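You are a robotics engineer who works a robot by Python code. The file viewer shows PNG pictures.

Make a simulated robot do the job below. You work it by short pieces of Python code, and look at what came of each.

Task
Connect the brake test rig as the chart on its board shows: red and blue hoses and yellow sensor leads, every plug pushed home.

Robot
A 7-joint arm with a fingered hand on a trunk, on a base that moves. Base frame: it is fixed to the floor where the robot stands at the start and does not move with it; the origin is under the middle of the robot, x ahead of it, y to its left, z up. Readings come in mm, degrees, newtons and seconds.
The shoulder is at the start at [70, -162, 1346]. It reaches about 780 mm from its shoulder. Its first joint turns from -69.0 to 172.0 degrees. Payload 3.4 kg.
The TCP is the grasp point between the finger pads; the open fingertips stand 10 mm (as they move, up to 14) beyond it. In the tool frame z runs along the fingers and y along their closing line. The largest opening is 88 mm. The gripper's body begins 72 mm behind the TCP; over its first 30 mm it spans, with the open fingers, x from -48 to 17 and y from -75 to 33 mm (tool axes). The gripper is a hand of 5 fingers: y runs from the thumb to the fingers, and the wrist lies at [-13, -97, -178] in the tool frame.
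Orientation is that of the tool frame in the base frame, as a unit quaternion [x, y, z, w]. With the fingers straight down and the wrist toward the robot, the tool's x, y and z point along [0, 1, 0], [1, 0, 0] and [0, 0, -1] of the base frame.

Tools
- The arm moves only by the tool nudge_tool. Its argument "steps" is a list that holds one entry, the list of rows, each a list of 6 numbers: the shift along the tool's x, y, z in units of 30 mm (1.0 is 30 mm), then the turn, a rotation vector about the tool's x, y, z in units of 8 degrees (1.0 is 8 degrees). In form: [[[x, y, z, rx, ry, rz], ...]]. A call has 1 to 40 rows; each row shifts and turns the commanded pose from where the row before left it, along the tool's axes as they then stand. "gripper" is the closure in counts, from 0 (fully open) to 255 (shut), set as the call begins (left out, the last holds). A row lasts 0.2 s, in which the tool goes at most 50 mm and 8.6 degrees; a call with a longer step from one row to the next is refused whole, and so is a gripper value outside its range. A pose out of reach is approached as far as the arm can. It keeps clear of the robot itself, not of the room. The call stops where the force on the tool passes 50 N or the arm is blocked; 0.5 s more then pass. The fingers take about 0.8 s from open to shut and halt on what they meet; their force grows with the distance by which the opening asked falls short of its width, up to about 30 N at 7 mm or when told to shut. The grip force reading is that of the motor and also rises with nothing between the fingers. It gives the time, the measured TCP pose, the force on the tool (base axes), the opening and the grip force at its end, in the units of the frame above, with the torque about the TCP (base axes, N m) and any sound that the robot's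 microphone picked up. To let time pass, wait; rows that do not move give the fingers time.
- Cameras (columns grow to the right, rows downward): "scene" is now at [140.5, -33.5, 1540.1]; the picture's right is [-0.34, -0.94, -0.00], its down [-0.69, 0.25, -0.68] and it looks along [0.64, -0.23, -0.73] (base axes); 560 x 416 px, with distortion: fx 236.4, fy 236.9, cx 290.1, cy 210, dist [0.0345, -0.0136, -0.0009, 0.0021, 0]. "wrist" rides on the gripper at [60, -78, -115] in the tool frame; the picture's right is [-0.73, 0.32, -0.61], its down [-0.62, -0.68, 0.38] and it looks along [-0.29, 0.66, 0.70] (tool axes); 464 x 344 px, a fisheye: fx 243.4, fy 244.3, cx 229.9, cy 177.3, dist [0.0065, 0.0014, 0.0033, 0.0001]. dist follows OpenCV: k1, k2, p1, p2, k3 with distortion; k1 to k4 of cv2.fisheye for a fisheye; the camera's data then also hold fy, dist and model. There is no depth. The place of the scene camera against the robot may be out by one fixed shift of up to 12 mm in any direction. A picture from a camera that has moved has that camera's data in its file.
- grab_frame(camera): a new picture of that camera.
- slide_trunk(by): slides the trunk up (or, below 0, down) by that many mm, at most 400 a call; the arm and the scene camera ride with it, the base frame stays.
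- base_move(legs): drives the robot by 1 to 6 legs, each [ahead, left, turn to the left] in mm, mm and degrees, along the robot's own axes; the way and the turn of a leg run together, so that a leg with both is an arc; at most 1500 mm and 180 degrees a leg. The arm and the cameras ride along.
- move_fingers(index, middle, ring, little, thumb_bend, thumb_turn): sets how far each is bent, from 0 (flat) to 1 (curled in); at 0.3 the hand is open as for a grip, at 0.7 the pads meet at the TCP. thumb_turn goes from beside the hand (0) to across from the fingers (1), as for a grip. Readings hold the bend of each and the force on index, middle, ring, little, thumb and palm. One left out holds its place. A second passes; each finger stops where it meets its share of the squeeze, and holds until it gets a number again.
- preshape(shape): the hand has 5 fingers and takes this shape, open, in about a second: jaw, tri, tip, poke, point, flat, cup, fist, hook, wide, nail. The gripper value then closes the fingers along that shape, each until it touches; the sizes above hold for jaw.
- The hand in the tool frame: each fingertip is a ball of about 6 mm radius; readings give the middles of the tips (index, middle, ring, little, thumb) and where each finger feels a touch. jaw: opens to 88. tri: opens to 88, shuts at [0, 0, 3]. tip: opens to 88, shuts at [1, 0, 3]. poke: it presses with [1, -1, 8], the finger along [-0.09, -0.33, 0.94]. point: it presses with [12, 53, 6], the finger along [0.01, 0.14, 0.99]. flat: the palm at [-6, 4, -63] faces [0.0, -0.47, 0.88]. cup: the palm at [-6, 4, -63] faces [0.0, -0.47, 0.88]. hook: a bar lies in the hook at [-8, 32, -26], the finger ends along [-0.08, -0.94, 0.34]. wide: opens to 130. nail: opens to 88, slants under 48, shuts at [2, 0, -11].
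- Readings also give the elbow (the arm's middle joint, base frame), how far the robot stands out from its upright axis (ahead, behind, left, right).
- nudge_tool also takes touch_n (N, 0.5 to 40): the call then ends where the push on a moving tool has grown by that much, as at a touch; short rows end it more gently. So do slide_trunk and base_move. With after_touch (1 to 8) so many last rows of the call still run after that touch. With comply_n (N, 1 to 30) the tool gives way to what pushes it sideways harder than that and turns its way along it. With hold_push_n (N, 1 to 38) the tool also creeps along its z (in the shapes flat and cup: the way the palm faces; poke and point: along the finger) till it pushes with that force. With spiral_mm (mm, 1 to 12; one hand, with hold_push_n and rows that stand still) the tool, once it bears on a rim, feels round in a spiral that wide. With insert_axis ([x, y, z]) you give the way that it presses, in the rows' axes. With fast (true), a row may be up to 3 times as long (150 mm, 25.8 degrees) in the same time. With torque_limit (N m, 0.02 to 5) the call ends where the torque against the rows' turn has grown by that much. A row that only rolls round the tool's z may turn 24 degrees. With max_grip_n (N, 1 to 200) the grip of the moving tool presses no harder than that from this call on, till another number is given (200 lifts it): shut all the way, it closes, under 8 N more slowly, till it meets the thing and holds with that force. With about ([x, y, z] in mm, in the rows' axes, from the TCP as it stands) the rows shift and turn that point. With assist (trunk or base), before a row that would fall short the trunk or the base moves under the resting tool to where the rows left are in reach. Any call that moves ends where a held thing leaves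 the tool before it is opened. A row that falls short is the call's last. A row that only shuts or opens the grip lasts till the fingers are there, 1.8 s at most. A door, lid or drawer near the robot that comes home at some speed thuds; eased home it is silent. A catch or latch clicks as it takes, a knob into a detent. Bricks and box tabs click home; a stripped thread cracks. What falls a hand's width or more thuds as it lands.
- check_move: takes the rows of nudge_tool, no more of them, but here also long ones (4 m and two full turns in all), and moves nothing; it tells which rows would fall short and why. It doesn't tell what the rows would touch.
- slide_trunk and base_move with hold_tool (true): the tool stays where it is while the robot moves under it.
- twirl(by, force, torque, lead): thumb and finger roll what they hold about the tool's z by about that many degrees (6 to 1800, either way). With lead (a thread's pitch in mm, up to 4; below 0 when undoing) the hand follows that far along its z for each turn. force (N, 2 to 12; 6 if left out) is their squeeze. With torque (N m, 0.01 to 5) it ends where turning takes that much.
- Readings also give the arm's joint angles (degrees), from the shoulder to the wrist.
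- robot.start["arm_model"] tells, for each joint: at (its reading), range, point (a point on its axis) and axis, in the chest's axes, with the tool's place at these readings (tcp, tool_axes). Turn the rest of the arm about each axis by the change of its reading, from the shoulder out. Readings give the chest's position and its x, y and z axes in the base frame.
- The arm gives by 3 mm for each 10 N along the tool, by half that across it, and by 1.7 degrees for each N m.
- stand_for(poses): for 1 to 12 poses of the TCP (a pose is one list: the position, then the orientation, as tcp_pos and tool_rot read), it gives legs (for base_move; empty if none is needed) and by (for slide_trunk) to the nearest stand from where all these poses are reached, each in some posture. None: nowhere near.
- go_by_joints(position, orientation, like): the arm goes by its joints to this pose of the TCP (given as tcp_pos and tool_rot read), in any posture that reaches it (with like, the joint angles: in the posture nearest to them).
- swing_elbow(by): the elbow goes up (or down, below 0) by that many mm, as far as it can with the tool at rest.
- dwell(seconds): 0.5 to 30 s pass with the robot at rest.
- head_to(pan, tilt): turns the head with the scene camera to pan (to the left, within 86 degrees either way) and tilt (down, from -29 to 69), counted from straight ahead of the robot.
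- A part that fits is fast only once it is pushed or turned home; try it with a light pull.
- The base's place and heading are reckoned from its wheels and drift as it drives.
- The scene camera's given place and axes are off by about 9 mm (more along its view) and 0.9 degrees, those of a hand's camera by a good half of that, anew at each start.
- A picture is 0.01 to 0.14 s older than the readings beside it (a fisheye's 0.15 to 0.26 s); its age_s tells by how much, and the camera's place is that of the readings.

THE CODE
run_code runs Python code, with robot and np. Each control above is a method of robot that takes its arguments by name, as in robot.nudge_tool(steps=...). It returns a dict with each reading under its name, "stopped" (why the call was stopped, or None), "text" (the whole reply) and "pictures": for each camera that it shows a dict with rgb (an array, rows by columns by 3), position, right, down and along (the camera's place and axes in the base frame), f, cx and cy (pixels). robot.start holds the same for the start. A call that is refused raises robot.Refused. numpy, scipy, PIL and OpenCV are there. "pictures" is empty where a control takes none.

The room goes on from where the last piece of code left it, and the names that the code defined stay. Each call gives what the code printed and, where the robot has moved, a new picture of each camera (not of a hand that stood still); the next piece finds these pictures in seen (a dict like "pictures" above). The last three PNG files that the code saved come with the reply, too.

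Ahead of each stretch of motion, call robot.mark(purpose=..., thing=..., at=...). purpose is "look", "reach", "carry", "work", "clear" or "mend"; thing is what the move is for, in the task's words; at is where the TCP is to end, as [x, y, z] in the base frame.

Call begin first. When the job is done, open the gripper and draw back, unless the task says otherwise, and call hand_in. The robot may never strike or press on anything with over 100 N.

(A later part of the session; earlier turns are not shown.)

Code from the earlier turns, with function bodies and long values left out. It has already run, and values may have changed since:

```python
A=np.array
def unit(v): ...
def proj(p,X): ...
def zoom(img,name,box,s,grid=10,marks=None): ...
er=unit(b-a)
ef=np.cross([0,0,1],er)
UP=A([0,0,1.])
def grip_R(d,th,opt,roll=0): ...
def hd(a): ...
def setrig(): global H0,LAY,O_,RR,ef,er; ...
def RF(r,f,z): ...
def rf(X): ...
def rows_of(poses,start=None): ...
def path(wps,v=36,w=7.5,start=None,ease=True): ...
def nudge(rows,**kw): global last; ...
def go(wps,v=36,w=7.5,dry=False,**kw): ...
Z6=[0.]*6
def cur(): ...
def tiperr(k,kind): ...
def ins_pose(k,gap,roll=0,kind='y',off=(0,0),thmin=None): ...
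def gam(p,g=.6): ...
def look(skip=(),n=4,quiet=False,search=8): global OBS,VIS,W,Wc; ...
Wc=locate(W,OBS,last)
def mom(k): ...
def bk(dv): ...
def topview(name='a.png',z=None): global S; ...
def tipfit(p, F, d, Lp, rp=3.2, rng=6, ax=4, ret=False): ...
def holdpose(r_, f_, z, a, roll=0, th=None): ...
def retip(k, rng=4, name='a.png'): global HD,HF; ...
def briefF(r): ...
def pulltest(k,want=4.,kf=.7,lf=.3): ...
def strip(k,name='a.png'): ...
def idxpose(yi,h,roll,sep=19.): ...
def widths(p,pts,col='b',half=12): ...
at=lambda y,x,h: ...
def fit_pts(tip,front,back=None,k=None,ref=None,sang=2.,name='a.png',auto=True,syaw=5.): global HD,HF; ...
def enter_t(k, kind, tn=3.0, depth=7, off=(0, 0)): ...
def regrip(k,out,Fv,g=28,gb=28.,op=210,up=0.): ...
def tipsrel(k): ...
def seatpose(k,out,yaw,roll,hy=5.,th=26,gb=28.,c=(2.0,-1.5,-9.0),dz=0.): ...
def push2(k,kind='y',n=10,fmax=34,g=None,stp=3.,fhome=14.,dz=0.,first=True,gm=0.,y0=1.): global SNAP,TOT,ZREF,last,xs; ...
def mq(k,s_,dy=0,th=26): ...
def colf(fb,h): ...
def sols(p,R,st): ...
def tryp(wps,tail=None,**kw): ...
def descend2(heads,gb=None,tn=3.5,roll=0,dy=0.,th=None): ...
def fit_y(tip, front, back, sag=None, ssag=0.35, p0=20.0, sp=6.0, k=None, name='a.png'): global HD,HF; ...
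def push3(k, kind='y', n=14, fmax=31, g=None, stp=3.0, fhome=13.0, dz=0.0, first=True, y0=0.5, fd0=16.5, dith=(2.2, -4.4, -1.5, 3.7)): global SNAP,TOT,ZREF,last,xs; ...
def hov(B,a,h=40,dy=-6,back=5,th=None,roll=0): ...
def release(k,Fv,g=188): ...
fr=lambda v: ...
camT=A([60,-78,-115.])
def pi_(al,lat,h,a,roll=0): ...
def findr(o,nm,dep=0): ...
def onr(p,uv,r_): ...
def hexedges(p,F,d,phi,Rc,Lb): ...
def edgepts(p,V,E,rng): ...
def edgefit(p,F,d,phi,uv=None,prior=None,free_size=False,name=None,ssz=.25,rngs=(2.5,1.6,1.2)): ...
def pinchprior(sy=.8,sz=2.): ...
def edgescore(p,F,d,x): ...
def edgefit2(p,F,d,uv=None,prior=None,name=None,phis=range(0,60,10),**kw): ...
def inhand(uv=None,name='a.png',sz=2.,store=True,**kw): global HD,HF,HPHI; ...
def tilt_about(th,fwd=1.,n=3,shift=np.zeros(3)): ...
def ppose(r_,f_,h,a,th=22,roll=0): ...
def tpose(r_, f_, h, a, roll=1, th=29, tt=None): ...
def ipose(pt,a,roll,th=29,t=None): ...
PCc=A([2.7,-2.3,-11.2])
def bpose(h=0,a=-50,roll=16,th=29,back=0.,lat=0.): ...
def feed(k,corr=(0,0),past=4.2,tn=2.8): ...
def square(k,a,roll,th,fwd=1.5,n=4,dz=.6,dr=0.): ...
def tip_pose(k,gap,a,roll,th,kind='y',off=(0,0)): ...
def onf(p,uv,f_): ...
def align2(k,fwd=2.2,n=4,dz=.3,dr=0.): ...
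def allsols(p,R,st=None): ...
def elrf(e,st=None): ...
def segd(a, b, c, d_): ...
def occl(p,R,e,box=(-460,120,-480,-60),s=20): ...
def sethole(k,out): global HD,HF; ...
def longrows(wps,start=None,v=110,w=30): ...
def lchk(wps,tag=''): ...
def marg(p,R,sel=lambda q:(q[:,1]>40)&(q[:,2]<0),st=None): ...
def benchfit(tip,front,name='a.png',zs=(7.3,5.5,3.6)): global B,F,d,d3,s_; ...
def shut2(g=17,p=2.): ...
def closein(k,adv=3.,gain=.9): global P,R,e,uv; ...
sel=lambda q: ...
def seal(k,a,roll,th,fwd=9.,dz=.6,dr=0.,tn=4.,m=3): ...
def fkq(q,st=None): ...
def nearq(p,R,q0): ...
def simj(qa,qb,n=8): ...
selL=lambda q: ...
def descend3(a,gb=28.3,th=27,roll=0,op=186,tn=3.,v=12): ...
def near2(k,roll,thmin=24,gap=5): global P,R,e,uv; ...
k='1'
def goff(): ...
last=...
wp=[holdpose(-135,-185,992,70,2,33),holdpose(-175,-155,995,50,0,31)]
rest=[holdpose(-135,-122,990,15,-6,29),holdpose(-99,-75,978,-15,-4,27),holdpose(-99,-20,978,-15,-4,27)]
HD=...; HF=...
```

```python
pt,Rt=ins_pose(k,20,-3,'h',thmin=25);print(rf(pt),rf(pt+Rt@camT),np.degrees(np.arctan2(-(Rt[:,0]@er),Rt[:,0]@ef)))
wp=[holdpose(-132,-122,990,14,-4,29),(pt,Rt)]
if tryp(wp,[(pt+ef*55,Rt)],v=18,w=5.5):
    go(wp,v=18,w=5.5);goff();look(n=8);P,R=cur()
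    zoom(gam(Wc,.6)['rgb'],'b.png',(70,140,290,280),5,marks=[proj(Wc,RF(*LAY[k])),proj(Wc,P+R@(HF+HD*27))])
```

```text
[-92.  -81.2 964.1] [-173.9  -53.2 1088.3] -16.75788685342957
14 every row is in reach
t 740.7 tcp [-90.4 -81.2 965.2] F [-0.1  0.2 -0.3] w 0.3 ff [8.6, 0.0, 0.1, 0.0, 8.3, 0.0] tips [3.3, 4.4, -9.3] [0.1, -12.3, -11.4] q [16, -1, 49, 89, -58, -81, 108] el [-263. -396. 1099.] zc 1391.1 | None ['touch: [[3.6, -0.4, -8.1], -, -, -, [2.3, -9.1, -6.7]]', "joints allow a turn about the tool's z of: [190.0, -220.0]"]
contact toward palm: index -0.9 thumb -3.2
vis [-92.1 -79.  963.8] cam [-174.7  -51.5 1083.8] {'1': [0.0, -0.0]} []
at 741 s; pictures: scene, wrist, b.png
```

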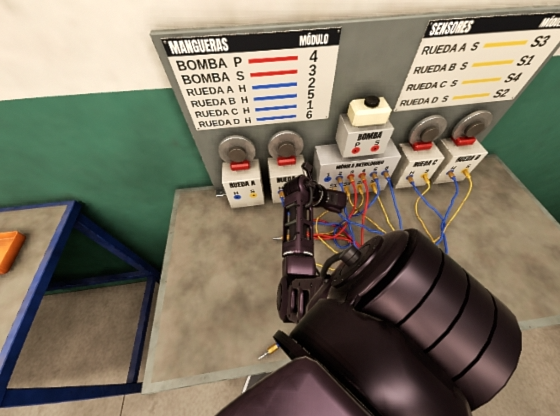

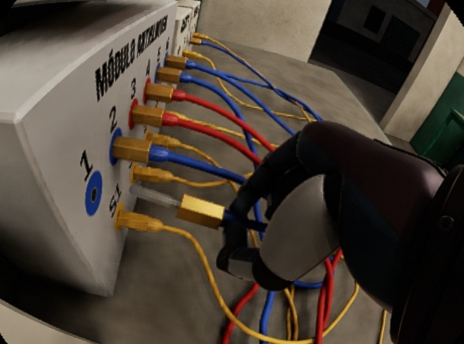

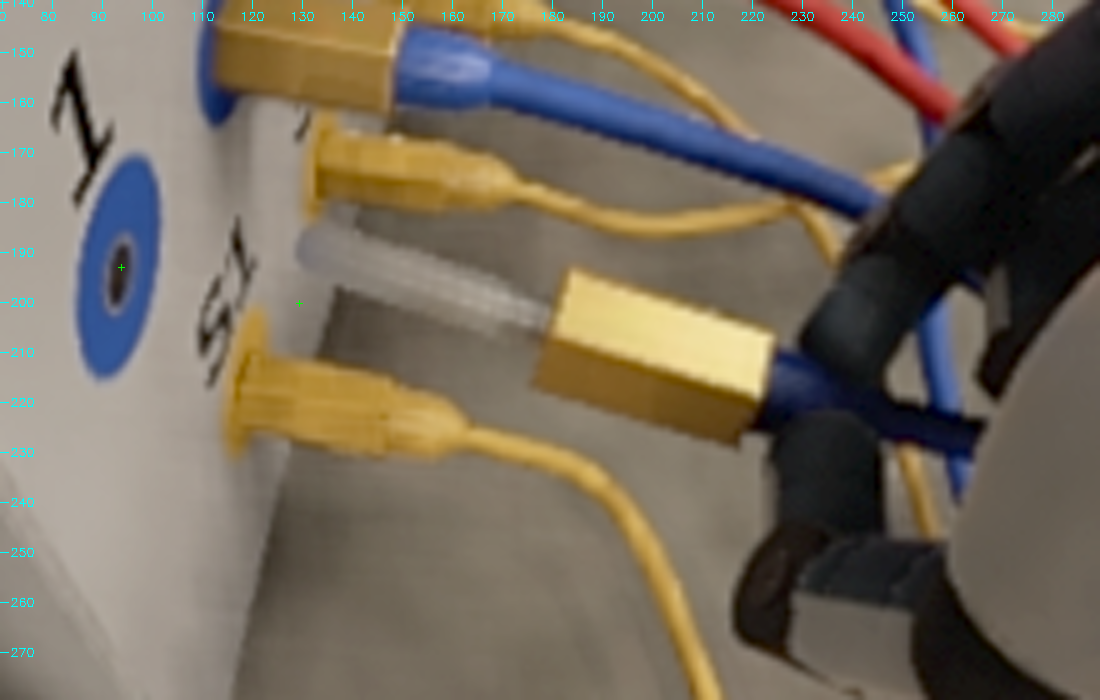

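```python
HF=A([31,-10.5,1.]);HD=unit([.9,-.18,.38]);uv=tipfit(Wc,P+R@HF,R@HD,30.2,rng=6)[0];print(uv)
inhand(uv,sz=1.2);tiperr(k,'h')
pt,Rt=ins_pose(k,5,-6,'h',thmin=25);print(rf(pt+Rt@camT),np.degrees(np.arctan2(-(Rt[:,0]@er),Rt[:,0]@ef)))
lchk([(pt,Rt),(pt+ef*12,Rt),holdpose(-99,-48,978,-6,-6,28),holdpose(-99,-18,978,-6,-6,28)])
```

```text
[134.3 189.9]
F [ 30.3 -11.2   2.9] pitch 20.5 yaw -11.3 pinch-fingers [-1.  -0.9  2.2] back 32.3 tip [ 58.8 -17.3  13.5] size [ 9.6  7.6 23.3 27. ] sd [0.4 0.6 0.8 1.1] med 0.12 uv [134.3 190. ]
tip-socket [8.16, -18.57, -0.81] yaw -6.9 pitch 6.1
[-182.3  -45.3 1086.1] -8.096085837395265
 4 every row is in reach
at 741 s; pictures: scene, wrist, a.png
```

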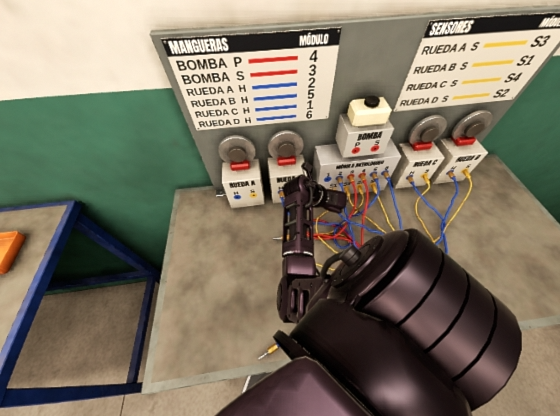

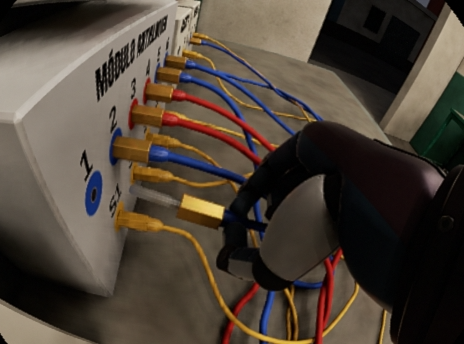

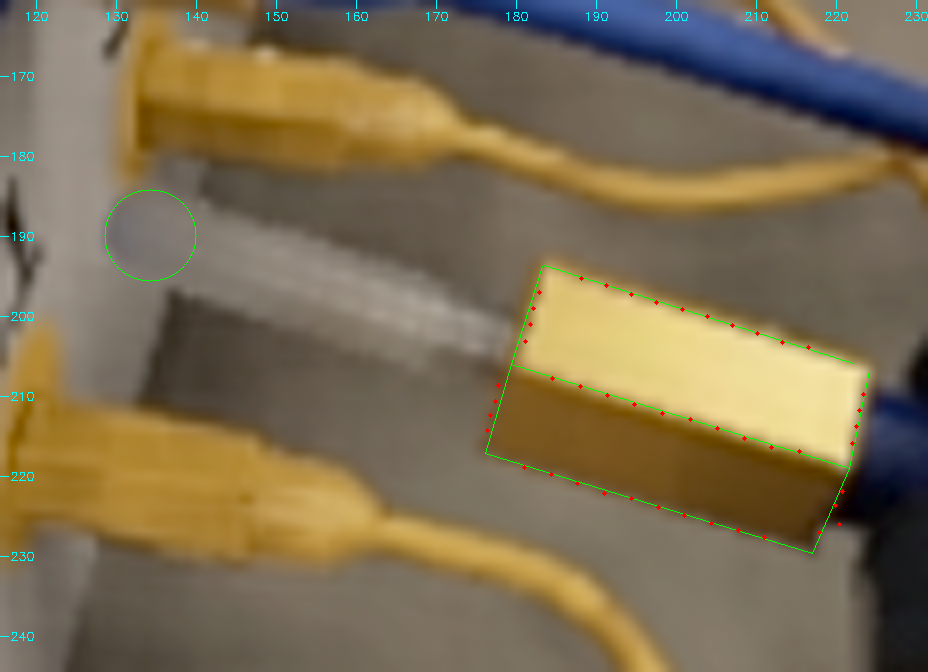

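```python
near2(k,-6,thmin=24);goff()
```

```text
t 742.1 tcp [-91.4 -67.1 966.7] F [-0.1  0.4  0. ] w 0.3 ff [8.7, 0.0, 0.0, 0.0, 8.3, 0.1] tips [3.3, 4.4, -9.3] [0.1, -12.3, -11.4] q [17, -1, 50, 88, -58, -76, 100] el [-264. -389. 1100.] zc 1391.3 | None ['touch: [[3.1, -0.1, -7.9], -, -, -, [2.4, -9.6, -6.4]]', "joints allow a turn about the tool's z of: [200.0, -200.0]"]
vis [-90.5 -67.5 966.9] cam [-180.   -45.3 1083. ] {'1': [-0.0, -0.0]} []
[133.9 188.7]
F [ 30.8 -11.4   1.9] pitch 19.0 yaw -11.8 pinch-fingers [-0.9 -0.8  2. ] back 32.3 tip [ 59.5 -17.7  11.8] size [74.6  7.7 23.3 27. ] sd [0.4 0.5 0.7 0.9] med 0.13 uv [133.9 188.7]
tip-socket [1.33, -6.91, 1.34] yaw 0.9 pitch 5.1
contact toward palm: index -1.3 thumb -3.4
at 742 s; pictures: scene, wrist, c.png, b.png
```

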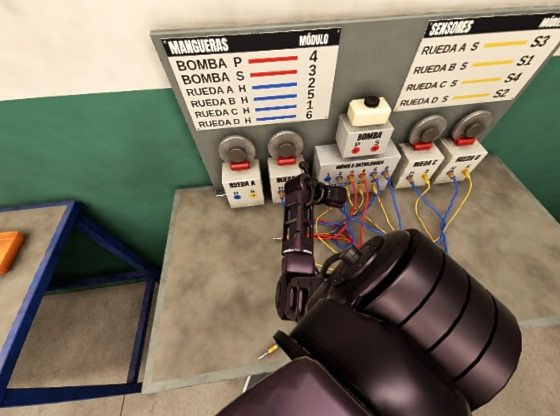

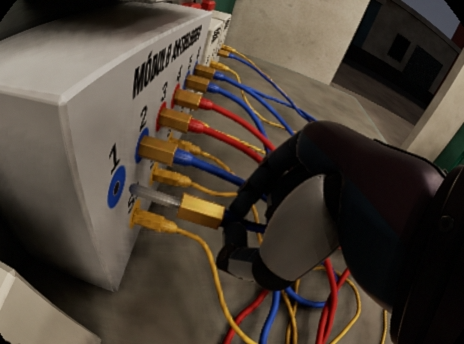

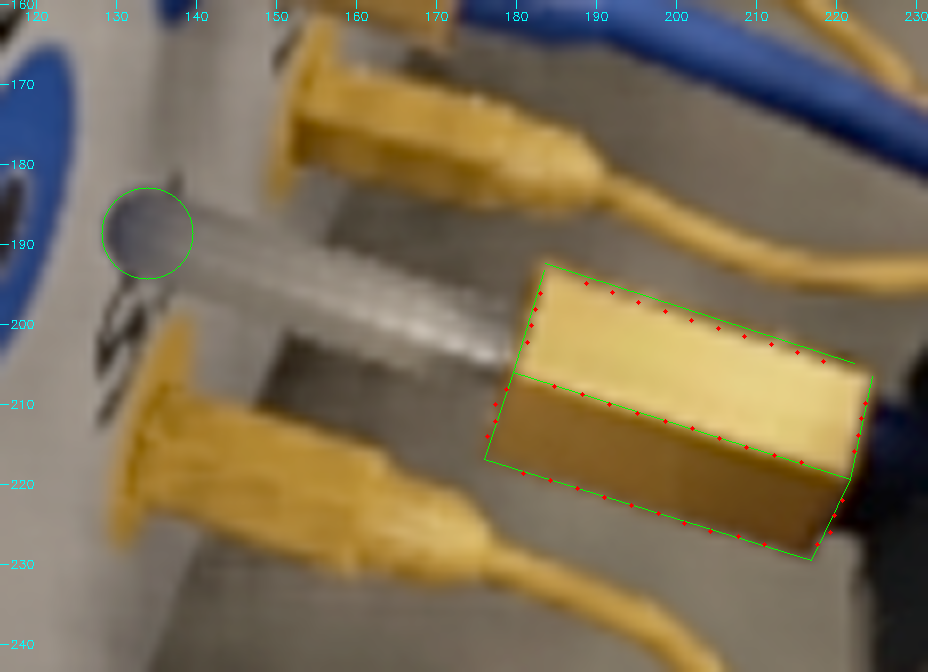

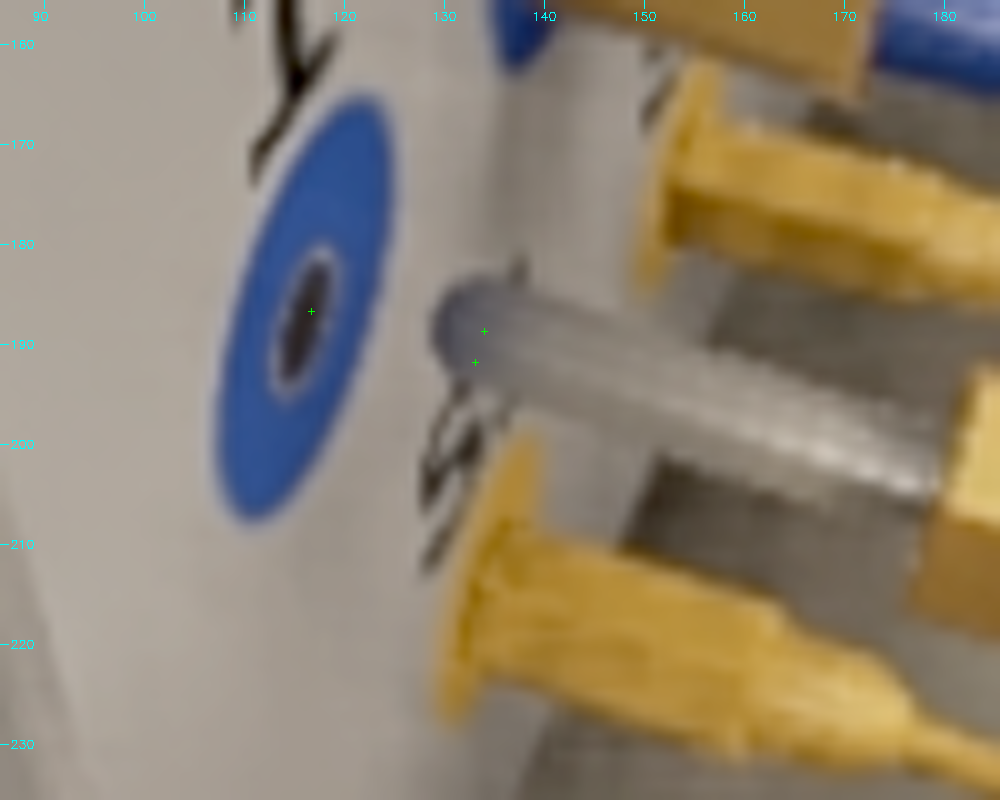

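```python
closein(k,2.8)
```

```text
tip-socket [1.33, -6.91, 1.34] yaw 0.9 pitch 5.1
t 743.0 tcp [-91.  -64.5 966.6] F [-0.2 -0.6  0.2] w 0.3 ff [8.7, 0.0, 0.0, 0.0, 8.2, 0.0] tips [3.3, 4.4, -9.3] [0.1, -12.3, -11.4] q [18, -1, 51, 87, -60, -75, 100] el [-266. -387. 1104.] zc 1392.6 | None ['touch: [[2.6, -0.2, -7.2], -, -, -, [3.1, -8.5, -6.9]]', "joints allow a turn about the tool's z of: [200.0, -180.0]"]
vis [-91.8 -64.4 966.2] cam [-181.1  -42.7 1082.5] {'1': [0.0, 0.0]} []
[132.1 188.7]
F [ 31.4 -12.5   0.5] pitch 16.2 yaw -13.8 pinch-fingers [-0.8 -0.8  2. ] back 32.6 tip [ 60.3 -19.9   8.9] size [75.2  7.6 23.3 27. ] sd [0.4 0.5 0.8 1. ] med 0.10 uv [132.1 188.7]
tip-socket [-2.35, -3.83, 3.53] yaw 3.2 pitch 7.8
at 743 s; pictures: scene, wrist, c.png, b.png
```

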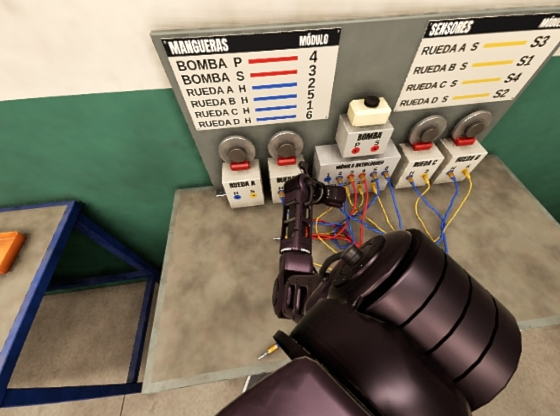

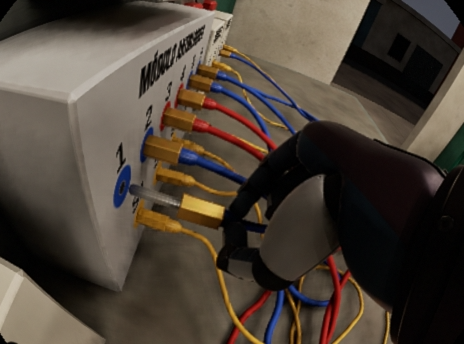

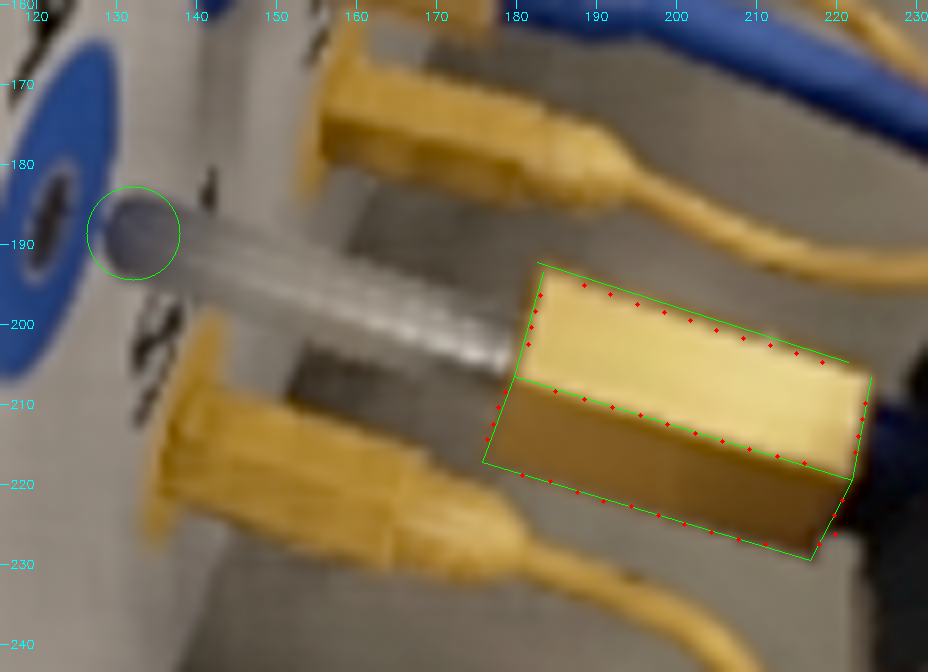

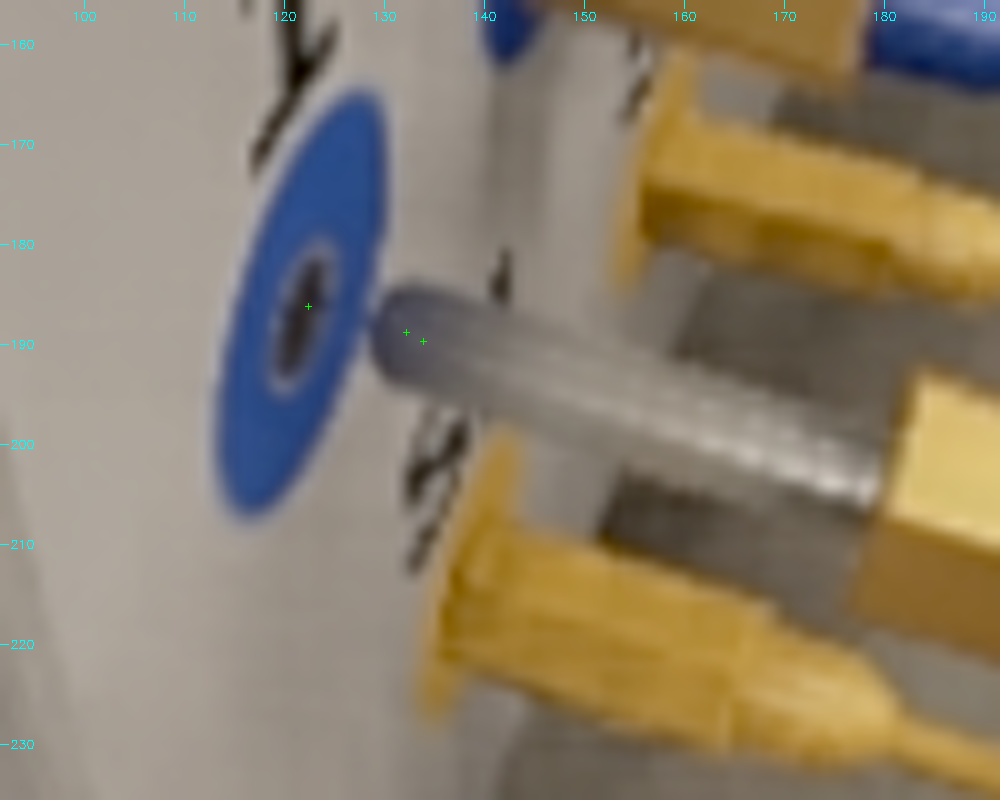

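```python
zoom(gam(Wc,.6)['rgb'],'b.png',(120,176,150,202),30,grid=2)
for u in[(133.6,188.9),(134.,189.),(134.4,189.1)]:
    inhand(u,sz=1.,name='c.png');tiperr(k,'h')
inhand(None,sz=1.,name=None,store=False)
```

```text
F [ 30.7 -11.8   1.9] pitch 18.3 yaw -12.0 pinch-fingers [-1.  -1.1  2.3] back 32.3 tip [ 59.5 -18.2  11.4] size [12.3  7.5 23.3 27. ] sd [0.4 0.5 0.8 1. ] med 0.17 uv [133.5 189.1]
tip-socket [-0.43, -3.85, 1.21] yaw 1.2 pitch 6.1
F [ 30.7 -11.4   2. ] pitch 19.2 yaw -11.9 pinch-fingers [-0.9 -0.8  1.9] back 32.3 tip [ 59.3 -17.8  12. ] size [75.1  7.7 23.3 27. ] sd [0.4 0.5 0.7 0.9] med 0.13 uv [133.9 189.1]
tip-socket [0.04, -3.88, 0.67] yaw 0.9 pitch 5.2
F [ 30.4 -11.3   2.5] pitch 19.7 yaw -11.2 pinch-fingers [-1.  -1.1  2.2] back 32.2 tip [ 59.  -17.4  12.7] size [12.4  7.6 23.3 27. ] sd [0.4 0.6 0.8 1. ] med 0.18 uv [134.3 189.3]
tip-socket [0.58, -3.89, -0.06] yaw 0.2 pitch 4.8
F [ 31.4 -12.6   0.3] pitch 16.0 yaw -14.0 pinch-fingers [-0.8 -0.8  1.9] back 32.7 tip [ 60.3 -20.1   8.6] size [75.2  7.6 23.3 27. ] sd [1.5 2.  2.6 3.3] med 0.11 uv [132.  188.8]
at 743 s; pictures: b.png, c.png
```

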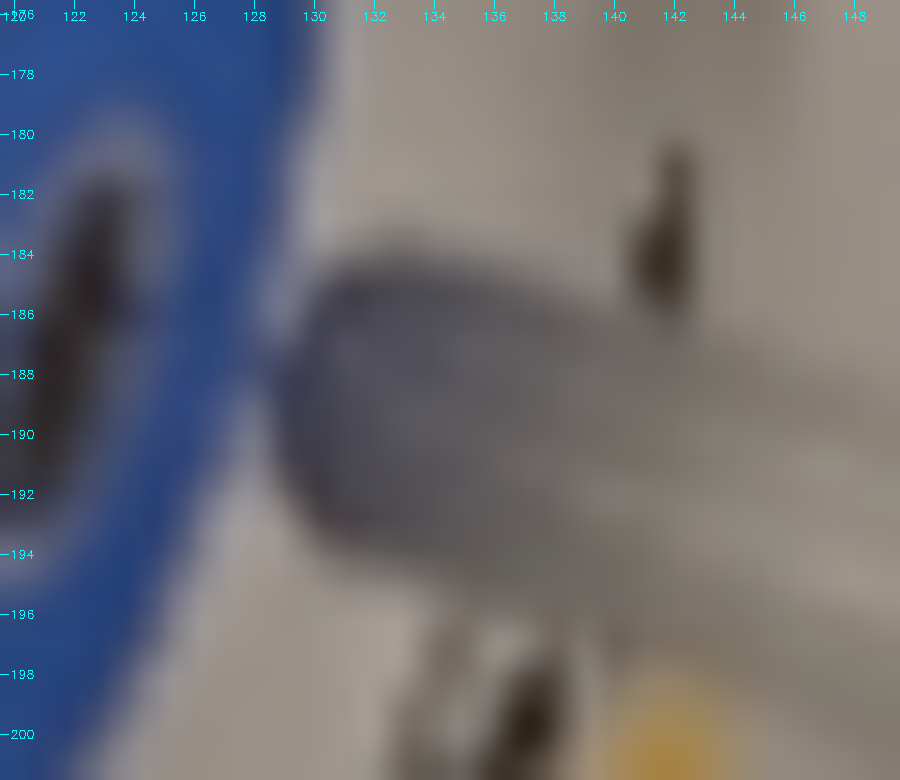

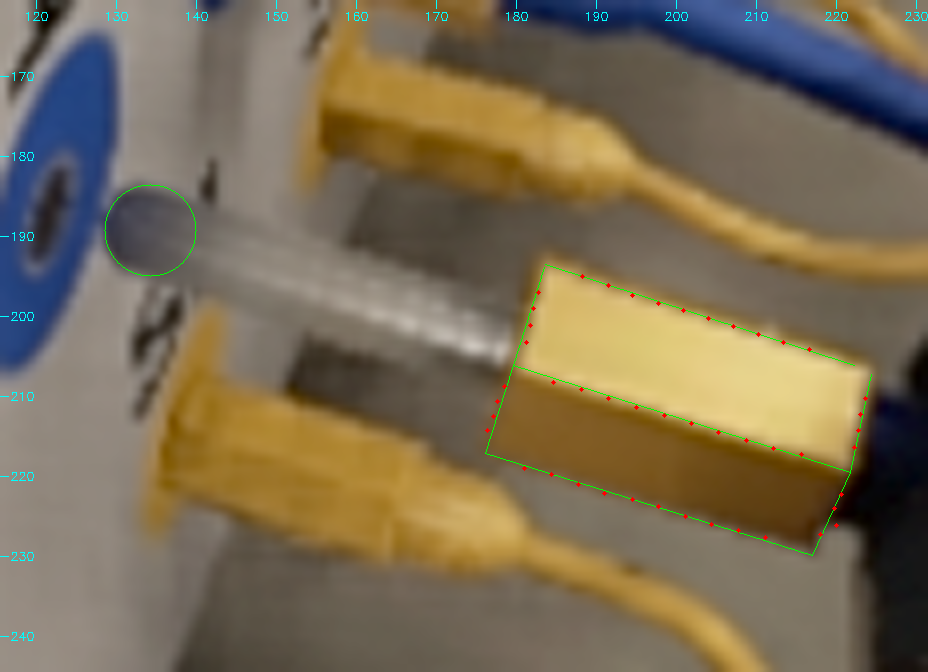

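```python
inhand((134.,189.2),sz=1.,name=None);feed(k,(-.2,-.7),past=4.5,tn=2.6);goff()
```

```text
F [ 30.6 -11.4   2. ] pitch 19.4 yaw -11.9 pinch-fingers [-0.8 -0.8  1.9] back 32.3 tip [ 59.2 -17.8  12.1] size [74.9  7.7 23.3 27. ] sd [0.4 0.5 0.7 0.9] med 0.13 uv [133.9 189.3]
t 744.7 tcp [-91.9 -57.6 965.2] F [ 0.9 -1.  -1.4] w 0.3 ff [8.8, 0.0, 0.1, 0.0, 7.6, 0.0] tips [3.3, 4.4, -9.3] [0.1, -12.3, -11.4] q [20, -1, 53, 85, -61, -73, 100] el [-273. -382. 1109.] zc 1392.3 | None ['touch: [[2.9, 0.5, -8.1], -, -, -, [2.6, -8.4, -6.8]]', "joints allow a turn about the tool's z of: [190.0, -180.0]"]
vis [-92.1 -57.9 965.4] cam [-181.6  -35.9 1081.5] {} []
tip-socket [-0.33, 2.62, -0.48] yaw 0.9 pitch 4.7
F [ 0.9 -1.  -1.4] M about hole [112.3  -6.7  77.7]
index [  9.8 -59.6  -2.8] thumb [ -7.3 -60.   -4.2] mid [  1.2 -59.8  -3.5]
contact toward palm: index -1.2 thumb -3.0
at 745 s; pictures: scene, wrist, b.png
```

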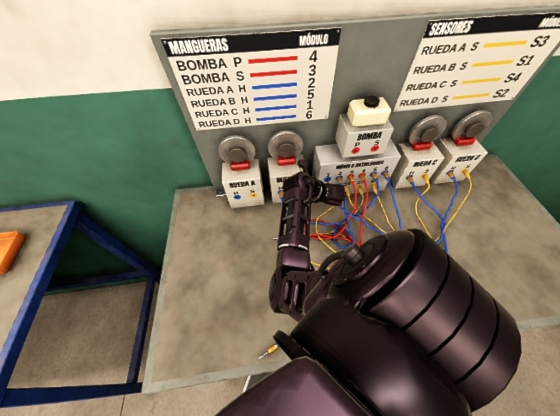

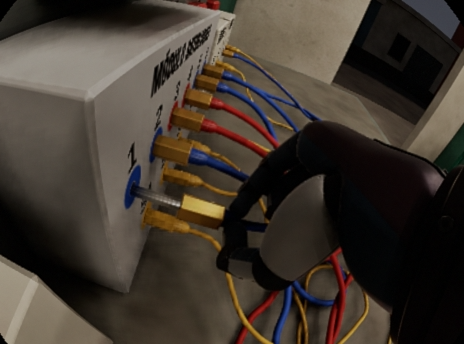

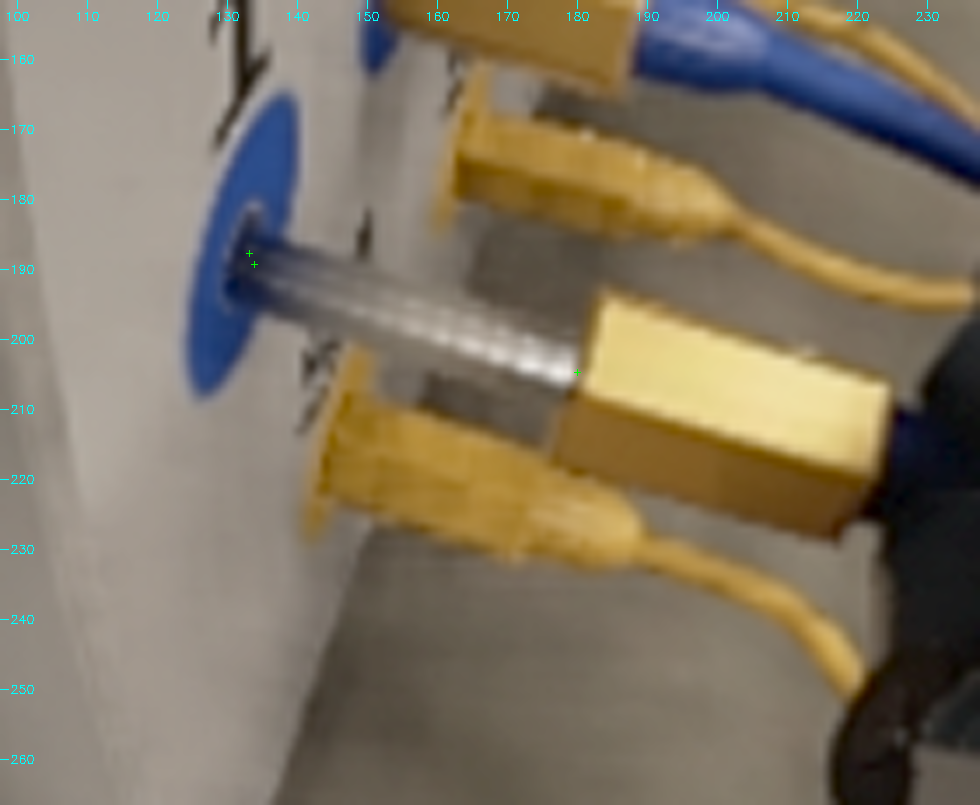

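```python
nudge([bk(er*.9+ef*.6),bk(er*.4+ef*1.2+UP*.3),bk(ef*1.3+UP*.3),bk(ef*1.3+UP*.3)],touch_n=2.6)
look(n=6);P,R=cur();tiperr(k,'h');mom(k);tipsrel(k);goff();c=proj(Wc,RF(*LAY[k]))
zoom(gam(Wc,.6)['rgb'],'b.png',(c[0]-25,c[1]-30,c[0]+100,c[1]+60),8,marks=[c,proj(Wc,P+R@HF)])
```

```text
t 745.9 tcp [-90.6 -51.9 966.8] F [ 0.   0.  -0.5] w 0.3 ff [8.5, 0.0, 0.0, 0.1, 9.0, 0.0] tips [3.3, 4.4, -9.3] [0.1, -12.3, -11.4] q [21, -1, 53, 84, -61, -73, 100] el [-275. -377. 1106.] zc 1392.3 | None ['touch: [[2.9, 1.4, -8.3], -, -, -, [1.9, -8.9, -6.8]]', "joints allow a turn about the tool's z of: [190.0, -180.0]"]
vis [-90.3 -52.8 967.2] cam [-179.9  -30.6 1083.1] {} []
tip-socket [1.55, 7.73, 1.16] yaw 0.8 pitch 4.7
F [ 0.   0.  -0.5] M about hole [ 15.2 -21.7  80. ]
index [ 11.6 -54.5  -1.1] thumb [ -5.5 -54.9  -2.5] mid [  3.  -54.7  -1.8]
contact toward palm: index -1.1 thumb -3.3
at 746 s; pictures: scene, wrist, b.png
```

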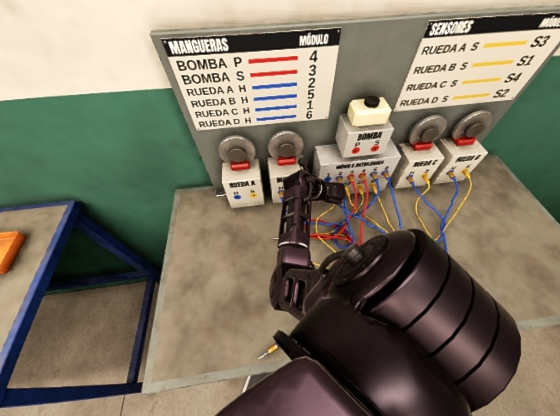

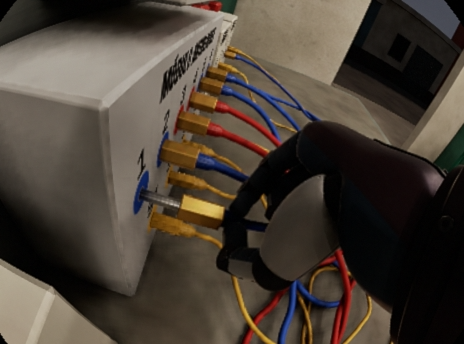

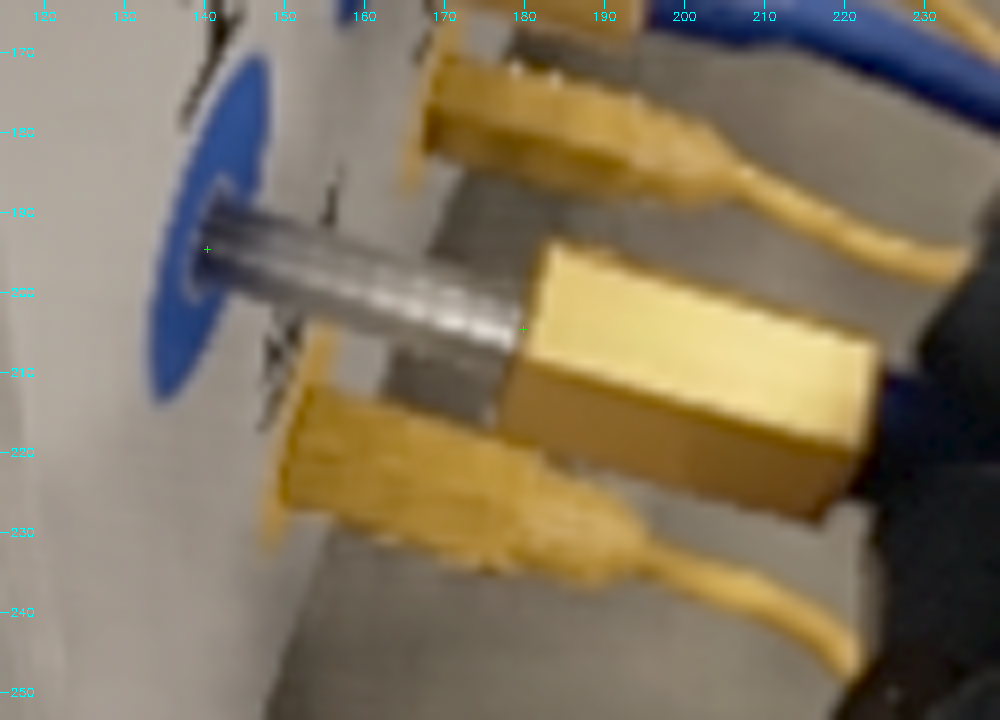

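```python
seal(k,-6,-6,26,fwd=7.,dz=2.,dr=1.);goff();P,R=cur();c=proj(Wc,RF(*LAY[k]))
zoom(gam(Wc,.6)['rgb'],'b.png',(c[0]-25,c[1]-40,c[0]+125,c[1]+70),7,marks=[c,proj(Wc,RF(*LAY[k])-ef*50)])
```

```text
cam at seat [-182.9  -13.5 1091.7] every row is in reach

t 747.1 tcp [-91.9 -50.8 968.2] F [-0.  -3.2 -0.1] w 0.7 ff [13.7, 0.0, 0.0, 0.1, 11.8, 0.1] tips [4.3, 3.7, -10.4] [0.1, -12.3, -11.4] q [19, -1, 52, 86, -59, -71, 97] el [-269. -381. 1108.] zc 1391.8 | stopped in row 3: the force on the tool changed by as much as was asked; the commanded pose now lies on the row's line, as far along as the tool got ['touch: [[3.8, 1.2, -7.3], -, -, -, [4.1, -8.9, -6.5]]', "joints allow a turn about the tool's z of: [190.0, -360.0]", "stopped in row 3: the force on the tool changed by as much as was asked; the commanded pose now lies on the row's line, as far along as the tool got"]
index [  9.9 -52.6   2.1] thumb [ -6.4 -54.5  -0.6] mid [  1.8 -53.5   0.7]
F [-0.  -3.2 -0.1] M about hole [-25.5   0.9 -25.1]
contact toward palm: index -3.0 thumb -2.6
at 747 s; pictures: scene, wrist, b.png
```

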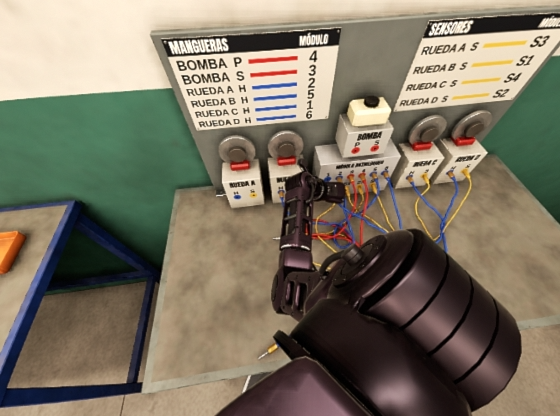

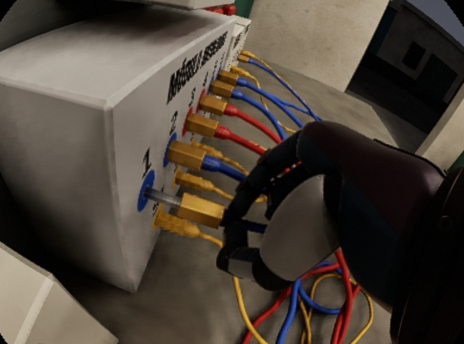

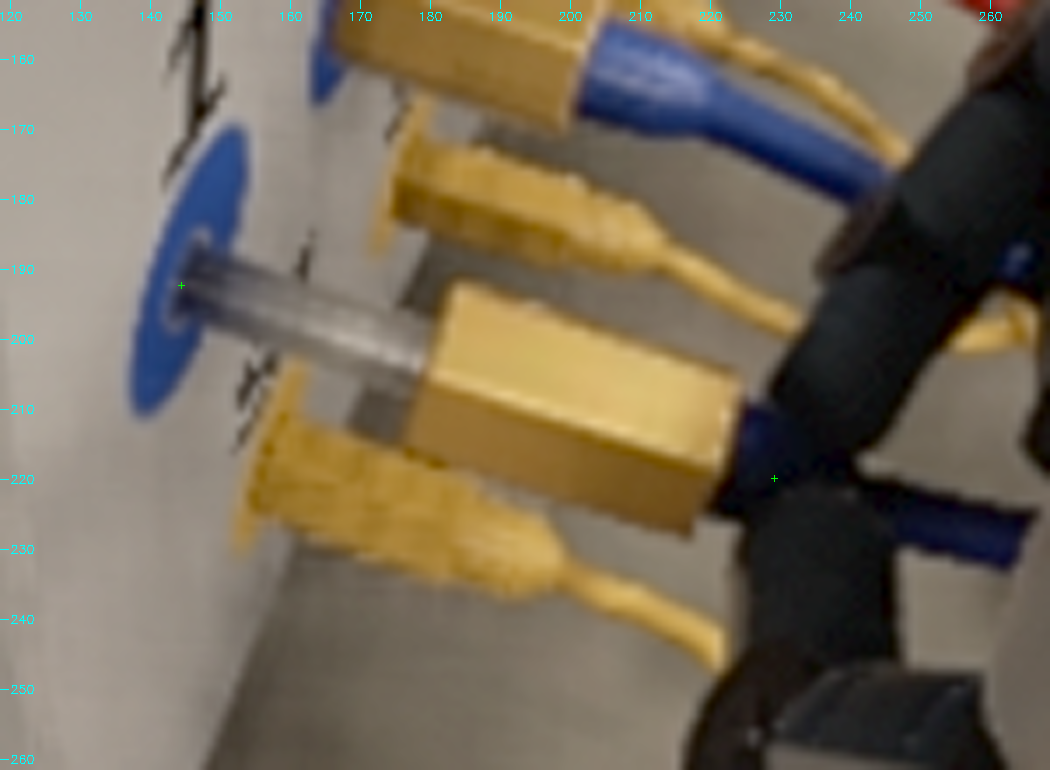

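```python
c_=A([2.4,-3.5,-10.8]);Rg=grip_R(hd(-2),27,'A',-6);p2=P+R@c_+ef*2.3-UP*3.2+er*.3-Rg@c_
robot.mark(purpose='work',thing='C H hose plug: firm grip for the push into port 1',at=p2.tolist())
ps=path([(p2,Rg)],v=1.6,w=2,ease=False);print(len(ps))
nudge([bk(-ef*.5)]+rows_of(ps,start=(P-ef*.5,R))+[Z6],gripper=212)
look(n=6);P,R=cur();tipsrel(k);c=proj(Wc,RF(*LAY[k]))
zoom(gam(Wc,.6)['rgb'],'b.png',(c[0]-25,c[1]-40,c[0]+125,c[1]+70),7,marks=[c,proj(Wc,RF(*LAY[k])-ef*50)])
```

```text
4
t 749.3 tcp [-92.  -46.3 964.6] F [ 0.6 -0.3  0.3] w 15.9 ff [0.0, 0.0, 0.1, 0.1, 0.1, 0.0] tips [2.5, 12.1, -10.6] [2.7, -13.3, -11.3] q [16, -1, 52, 89, -53, -67, 92] el [-259. -394. 1098.] zc 1392.4 | None ["joints allow a turn about the tool's z of: [200.0, -360.0]"]
vis [-92.1 -47.  964.1] cam [-183.2  -43.7 1080.9] {'1': [-0.0, -0.0]} []
index [ 17.7 -49.9  -2.7] thumb [ -7.7 -49.4  -4.6] mid [  5.  -49.6  -3.6]
at 749 s; pictures: scene, wrist, b.png
```

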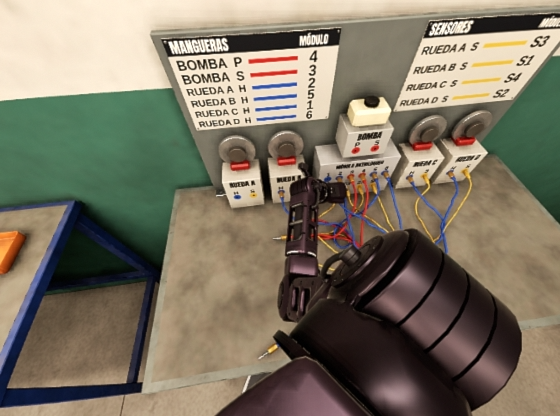

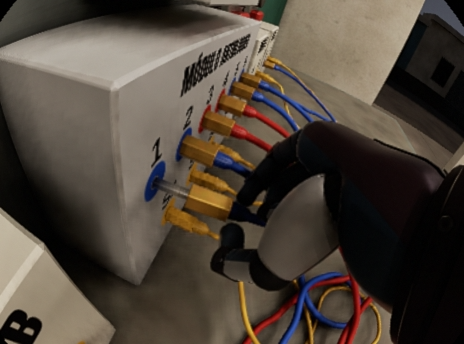

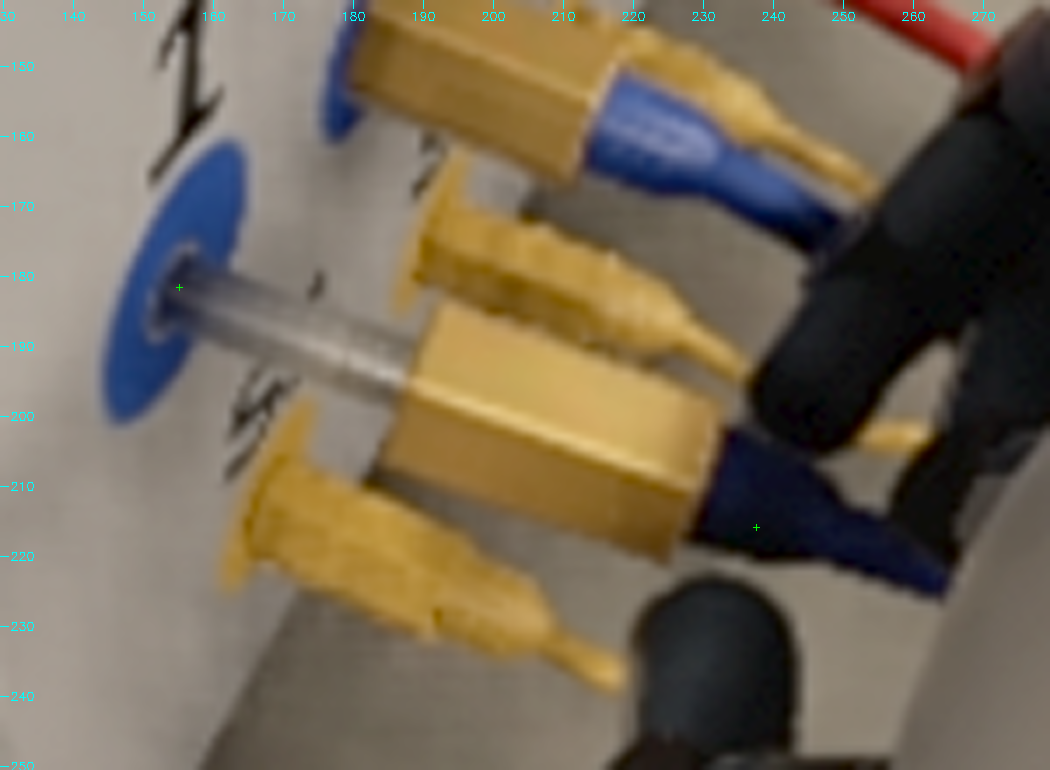

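```python
def holefit(k,out,name='a.png'):
    Xs=RF(*LAY[k])
    def pr(F,d):
        x=F+d*((Xs-F)@ef)/(d@ef)-Xs;return [x@er/.25,x@UP/.25]
    o=edgefit2(Wc,Xs-ef*out,ef,None,prior=pr,name=name);F_,d_=o[:2];dd=d_@RR;Bq=F_-d_*28.7;P,R=cur()
    print('out %.1f yaw %.1f pitch %.1f'%(-rf(F_)[1],np.degrees(np.arctan2(-dd[0],dd[1])),np.degrees(np.arcsin(dd[2]))),'boot',rf(Bq)-LAY[k],'pinch',rf(P+R@PCc)-LAY[k],'sd',o[3][:5],o[2][5:]);return F_,d_,Bq
F_,d_,Bq=holefit(k,20.5)
```

```text
out 21.0 yaw 4.4 pitch 2.6 boot [  3.8 -49.6  -2.2] pinch [  3.3 -49.6  -3.5] sd [0.3 0.4 0.5 1.3 1.5] [15.8  7.6 23.4 27. ]
at 749 s; pictures: a.png
```

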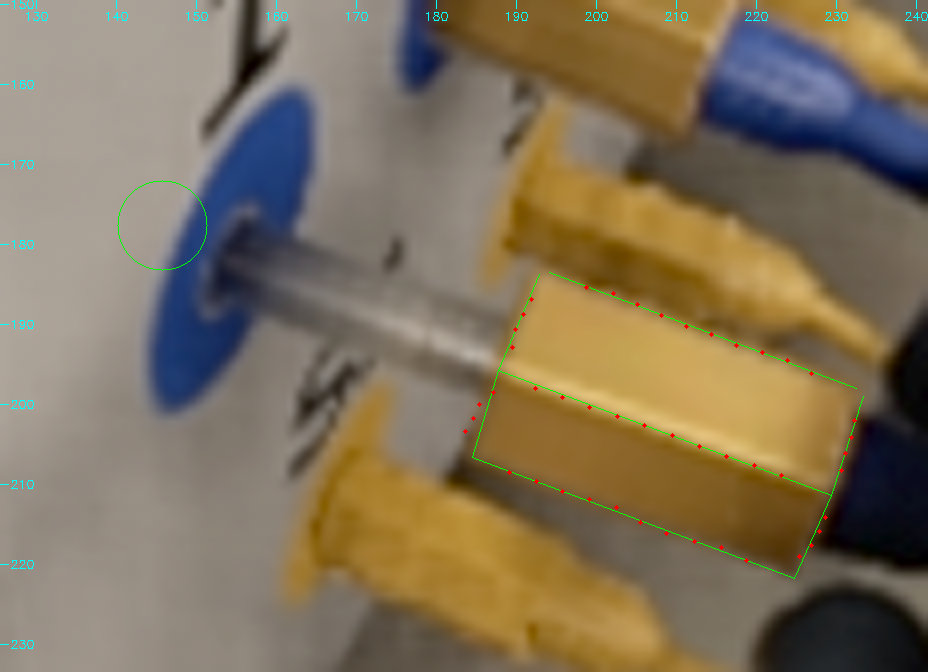

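```python
nudge([bk(UP*1.2)]+[Z6]*7,gripper=255,max_grip_n=18);goff()
look(n=4,quiet=True);align2(k,fwd=2.2,n=3,dz=.6,dr=.8);goff()
look(n=6,quiet=True);tipsrel(k);mom(k);holefit(k,20);
```

```text
t 751.4 tcp [-91.5 -47.3 964.8] F [ 0.6 -0.3  0.9] w 4.0 ff [15.5, 0.0, 0.0, 0.0, 14.2, 0.1] tips [3.1, 7.0, -9.7] [2.4, -8.5, -11.6] q [16, -1, 52, 89, -53, -67, 92] el [-259. -394. 1098.] zc 1391.6 | None ['mean force: [-0.25, -0.58, -0.01]', 'touch: [[3.4, 3.2, -10.3], -, -, -, [2.9, -4.7, -13.3]]', "joints allow a turn about the tool's z of: [200.0, -360.0]"]
contact toward palm: index 0.7 thumb 1.7
index [ 12.7 -48.7  -2.1] thumb [ -2.8 -49.8  -2.3] mid [  5.  -49.2  -2.2]
t 752.5 tcp [-94.4 -47.  968. ] F [ 0.7 -2.6 -1.4] w 4.0 ff [16.7, 0.0, 0.1, 0.0, 14.3, 0.0] tips [3.1, 7.0, -9.7] [1.9, -8.3, -12.9] q [16, -1, 52, 89, -53, -67, 92] el [-264. -393. 1101.] zc 1392.1 | None ['touch: [[2.9, 3.4, -11.0], -, -, -, [3.1, -5.7, -12.9]]', "joints allow a turn about the tool's z of: [200.0, -360.0]"]
contact toward palm: index 1.1 thumb 0.5
index [ 10.  -48.2   0.3] thumb [ -5.5 -50.4   1. ] mid [  2.3 -49.3   0.6]
F [ 0.7 -2.6 -1.4] M about hole [104.5  -7.4   2.3]
out 21.2 yaw 0.9 pitch -2.4 boot [ -0.3 -49.9   2. ] pinch [  0.7 -49.    0.5] sd [0.4 0.7 0.8 1.5 2. ] [47.3  9.1 23.5 27. ]
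at 752 s; pictures: scene, wrist, a.png
```

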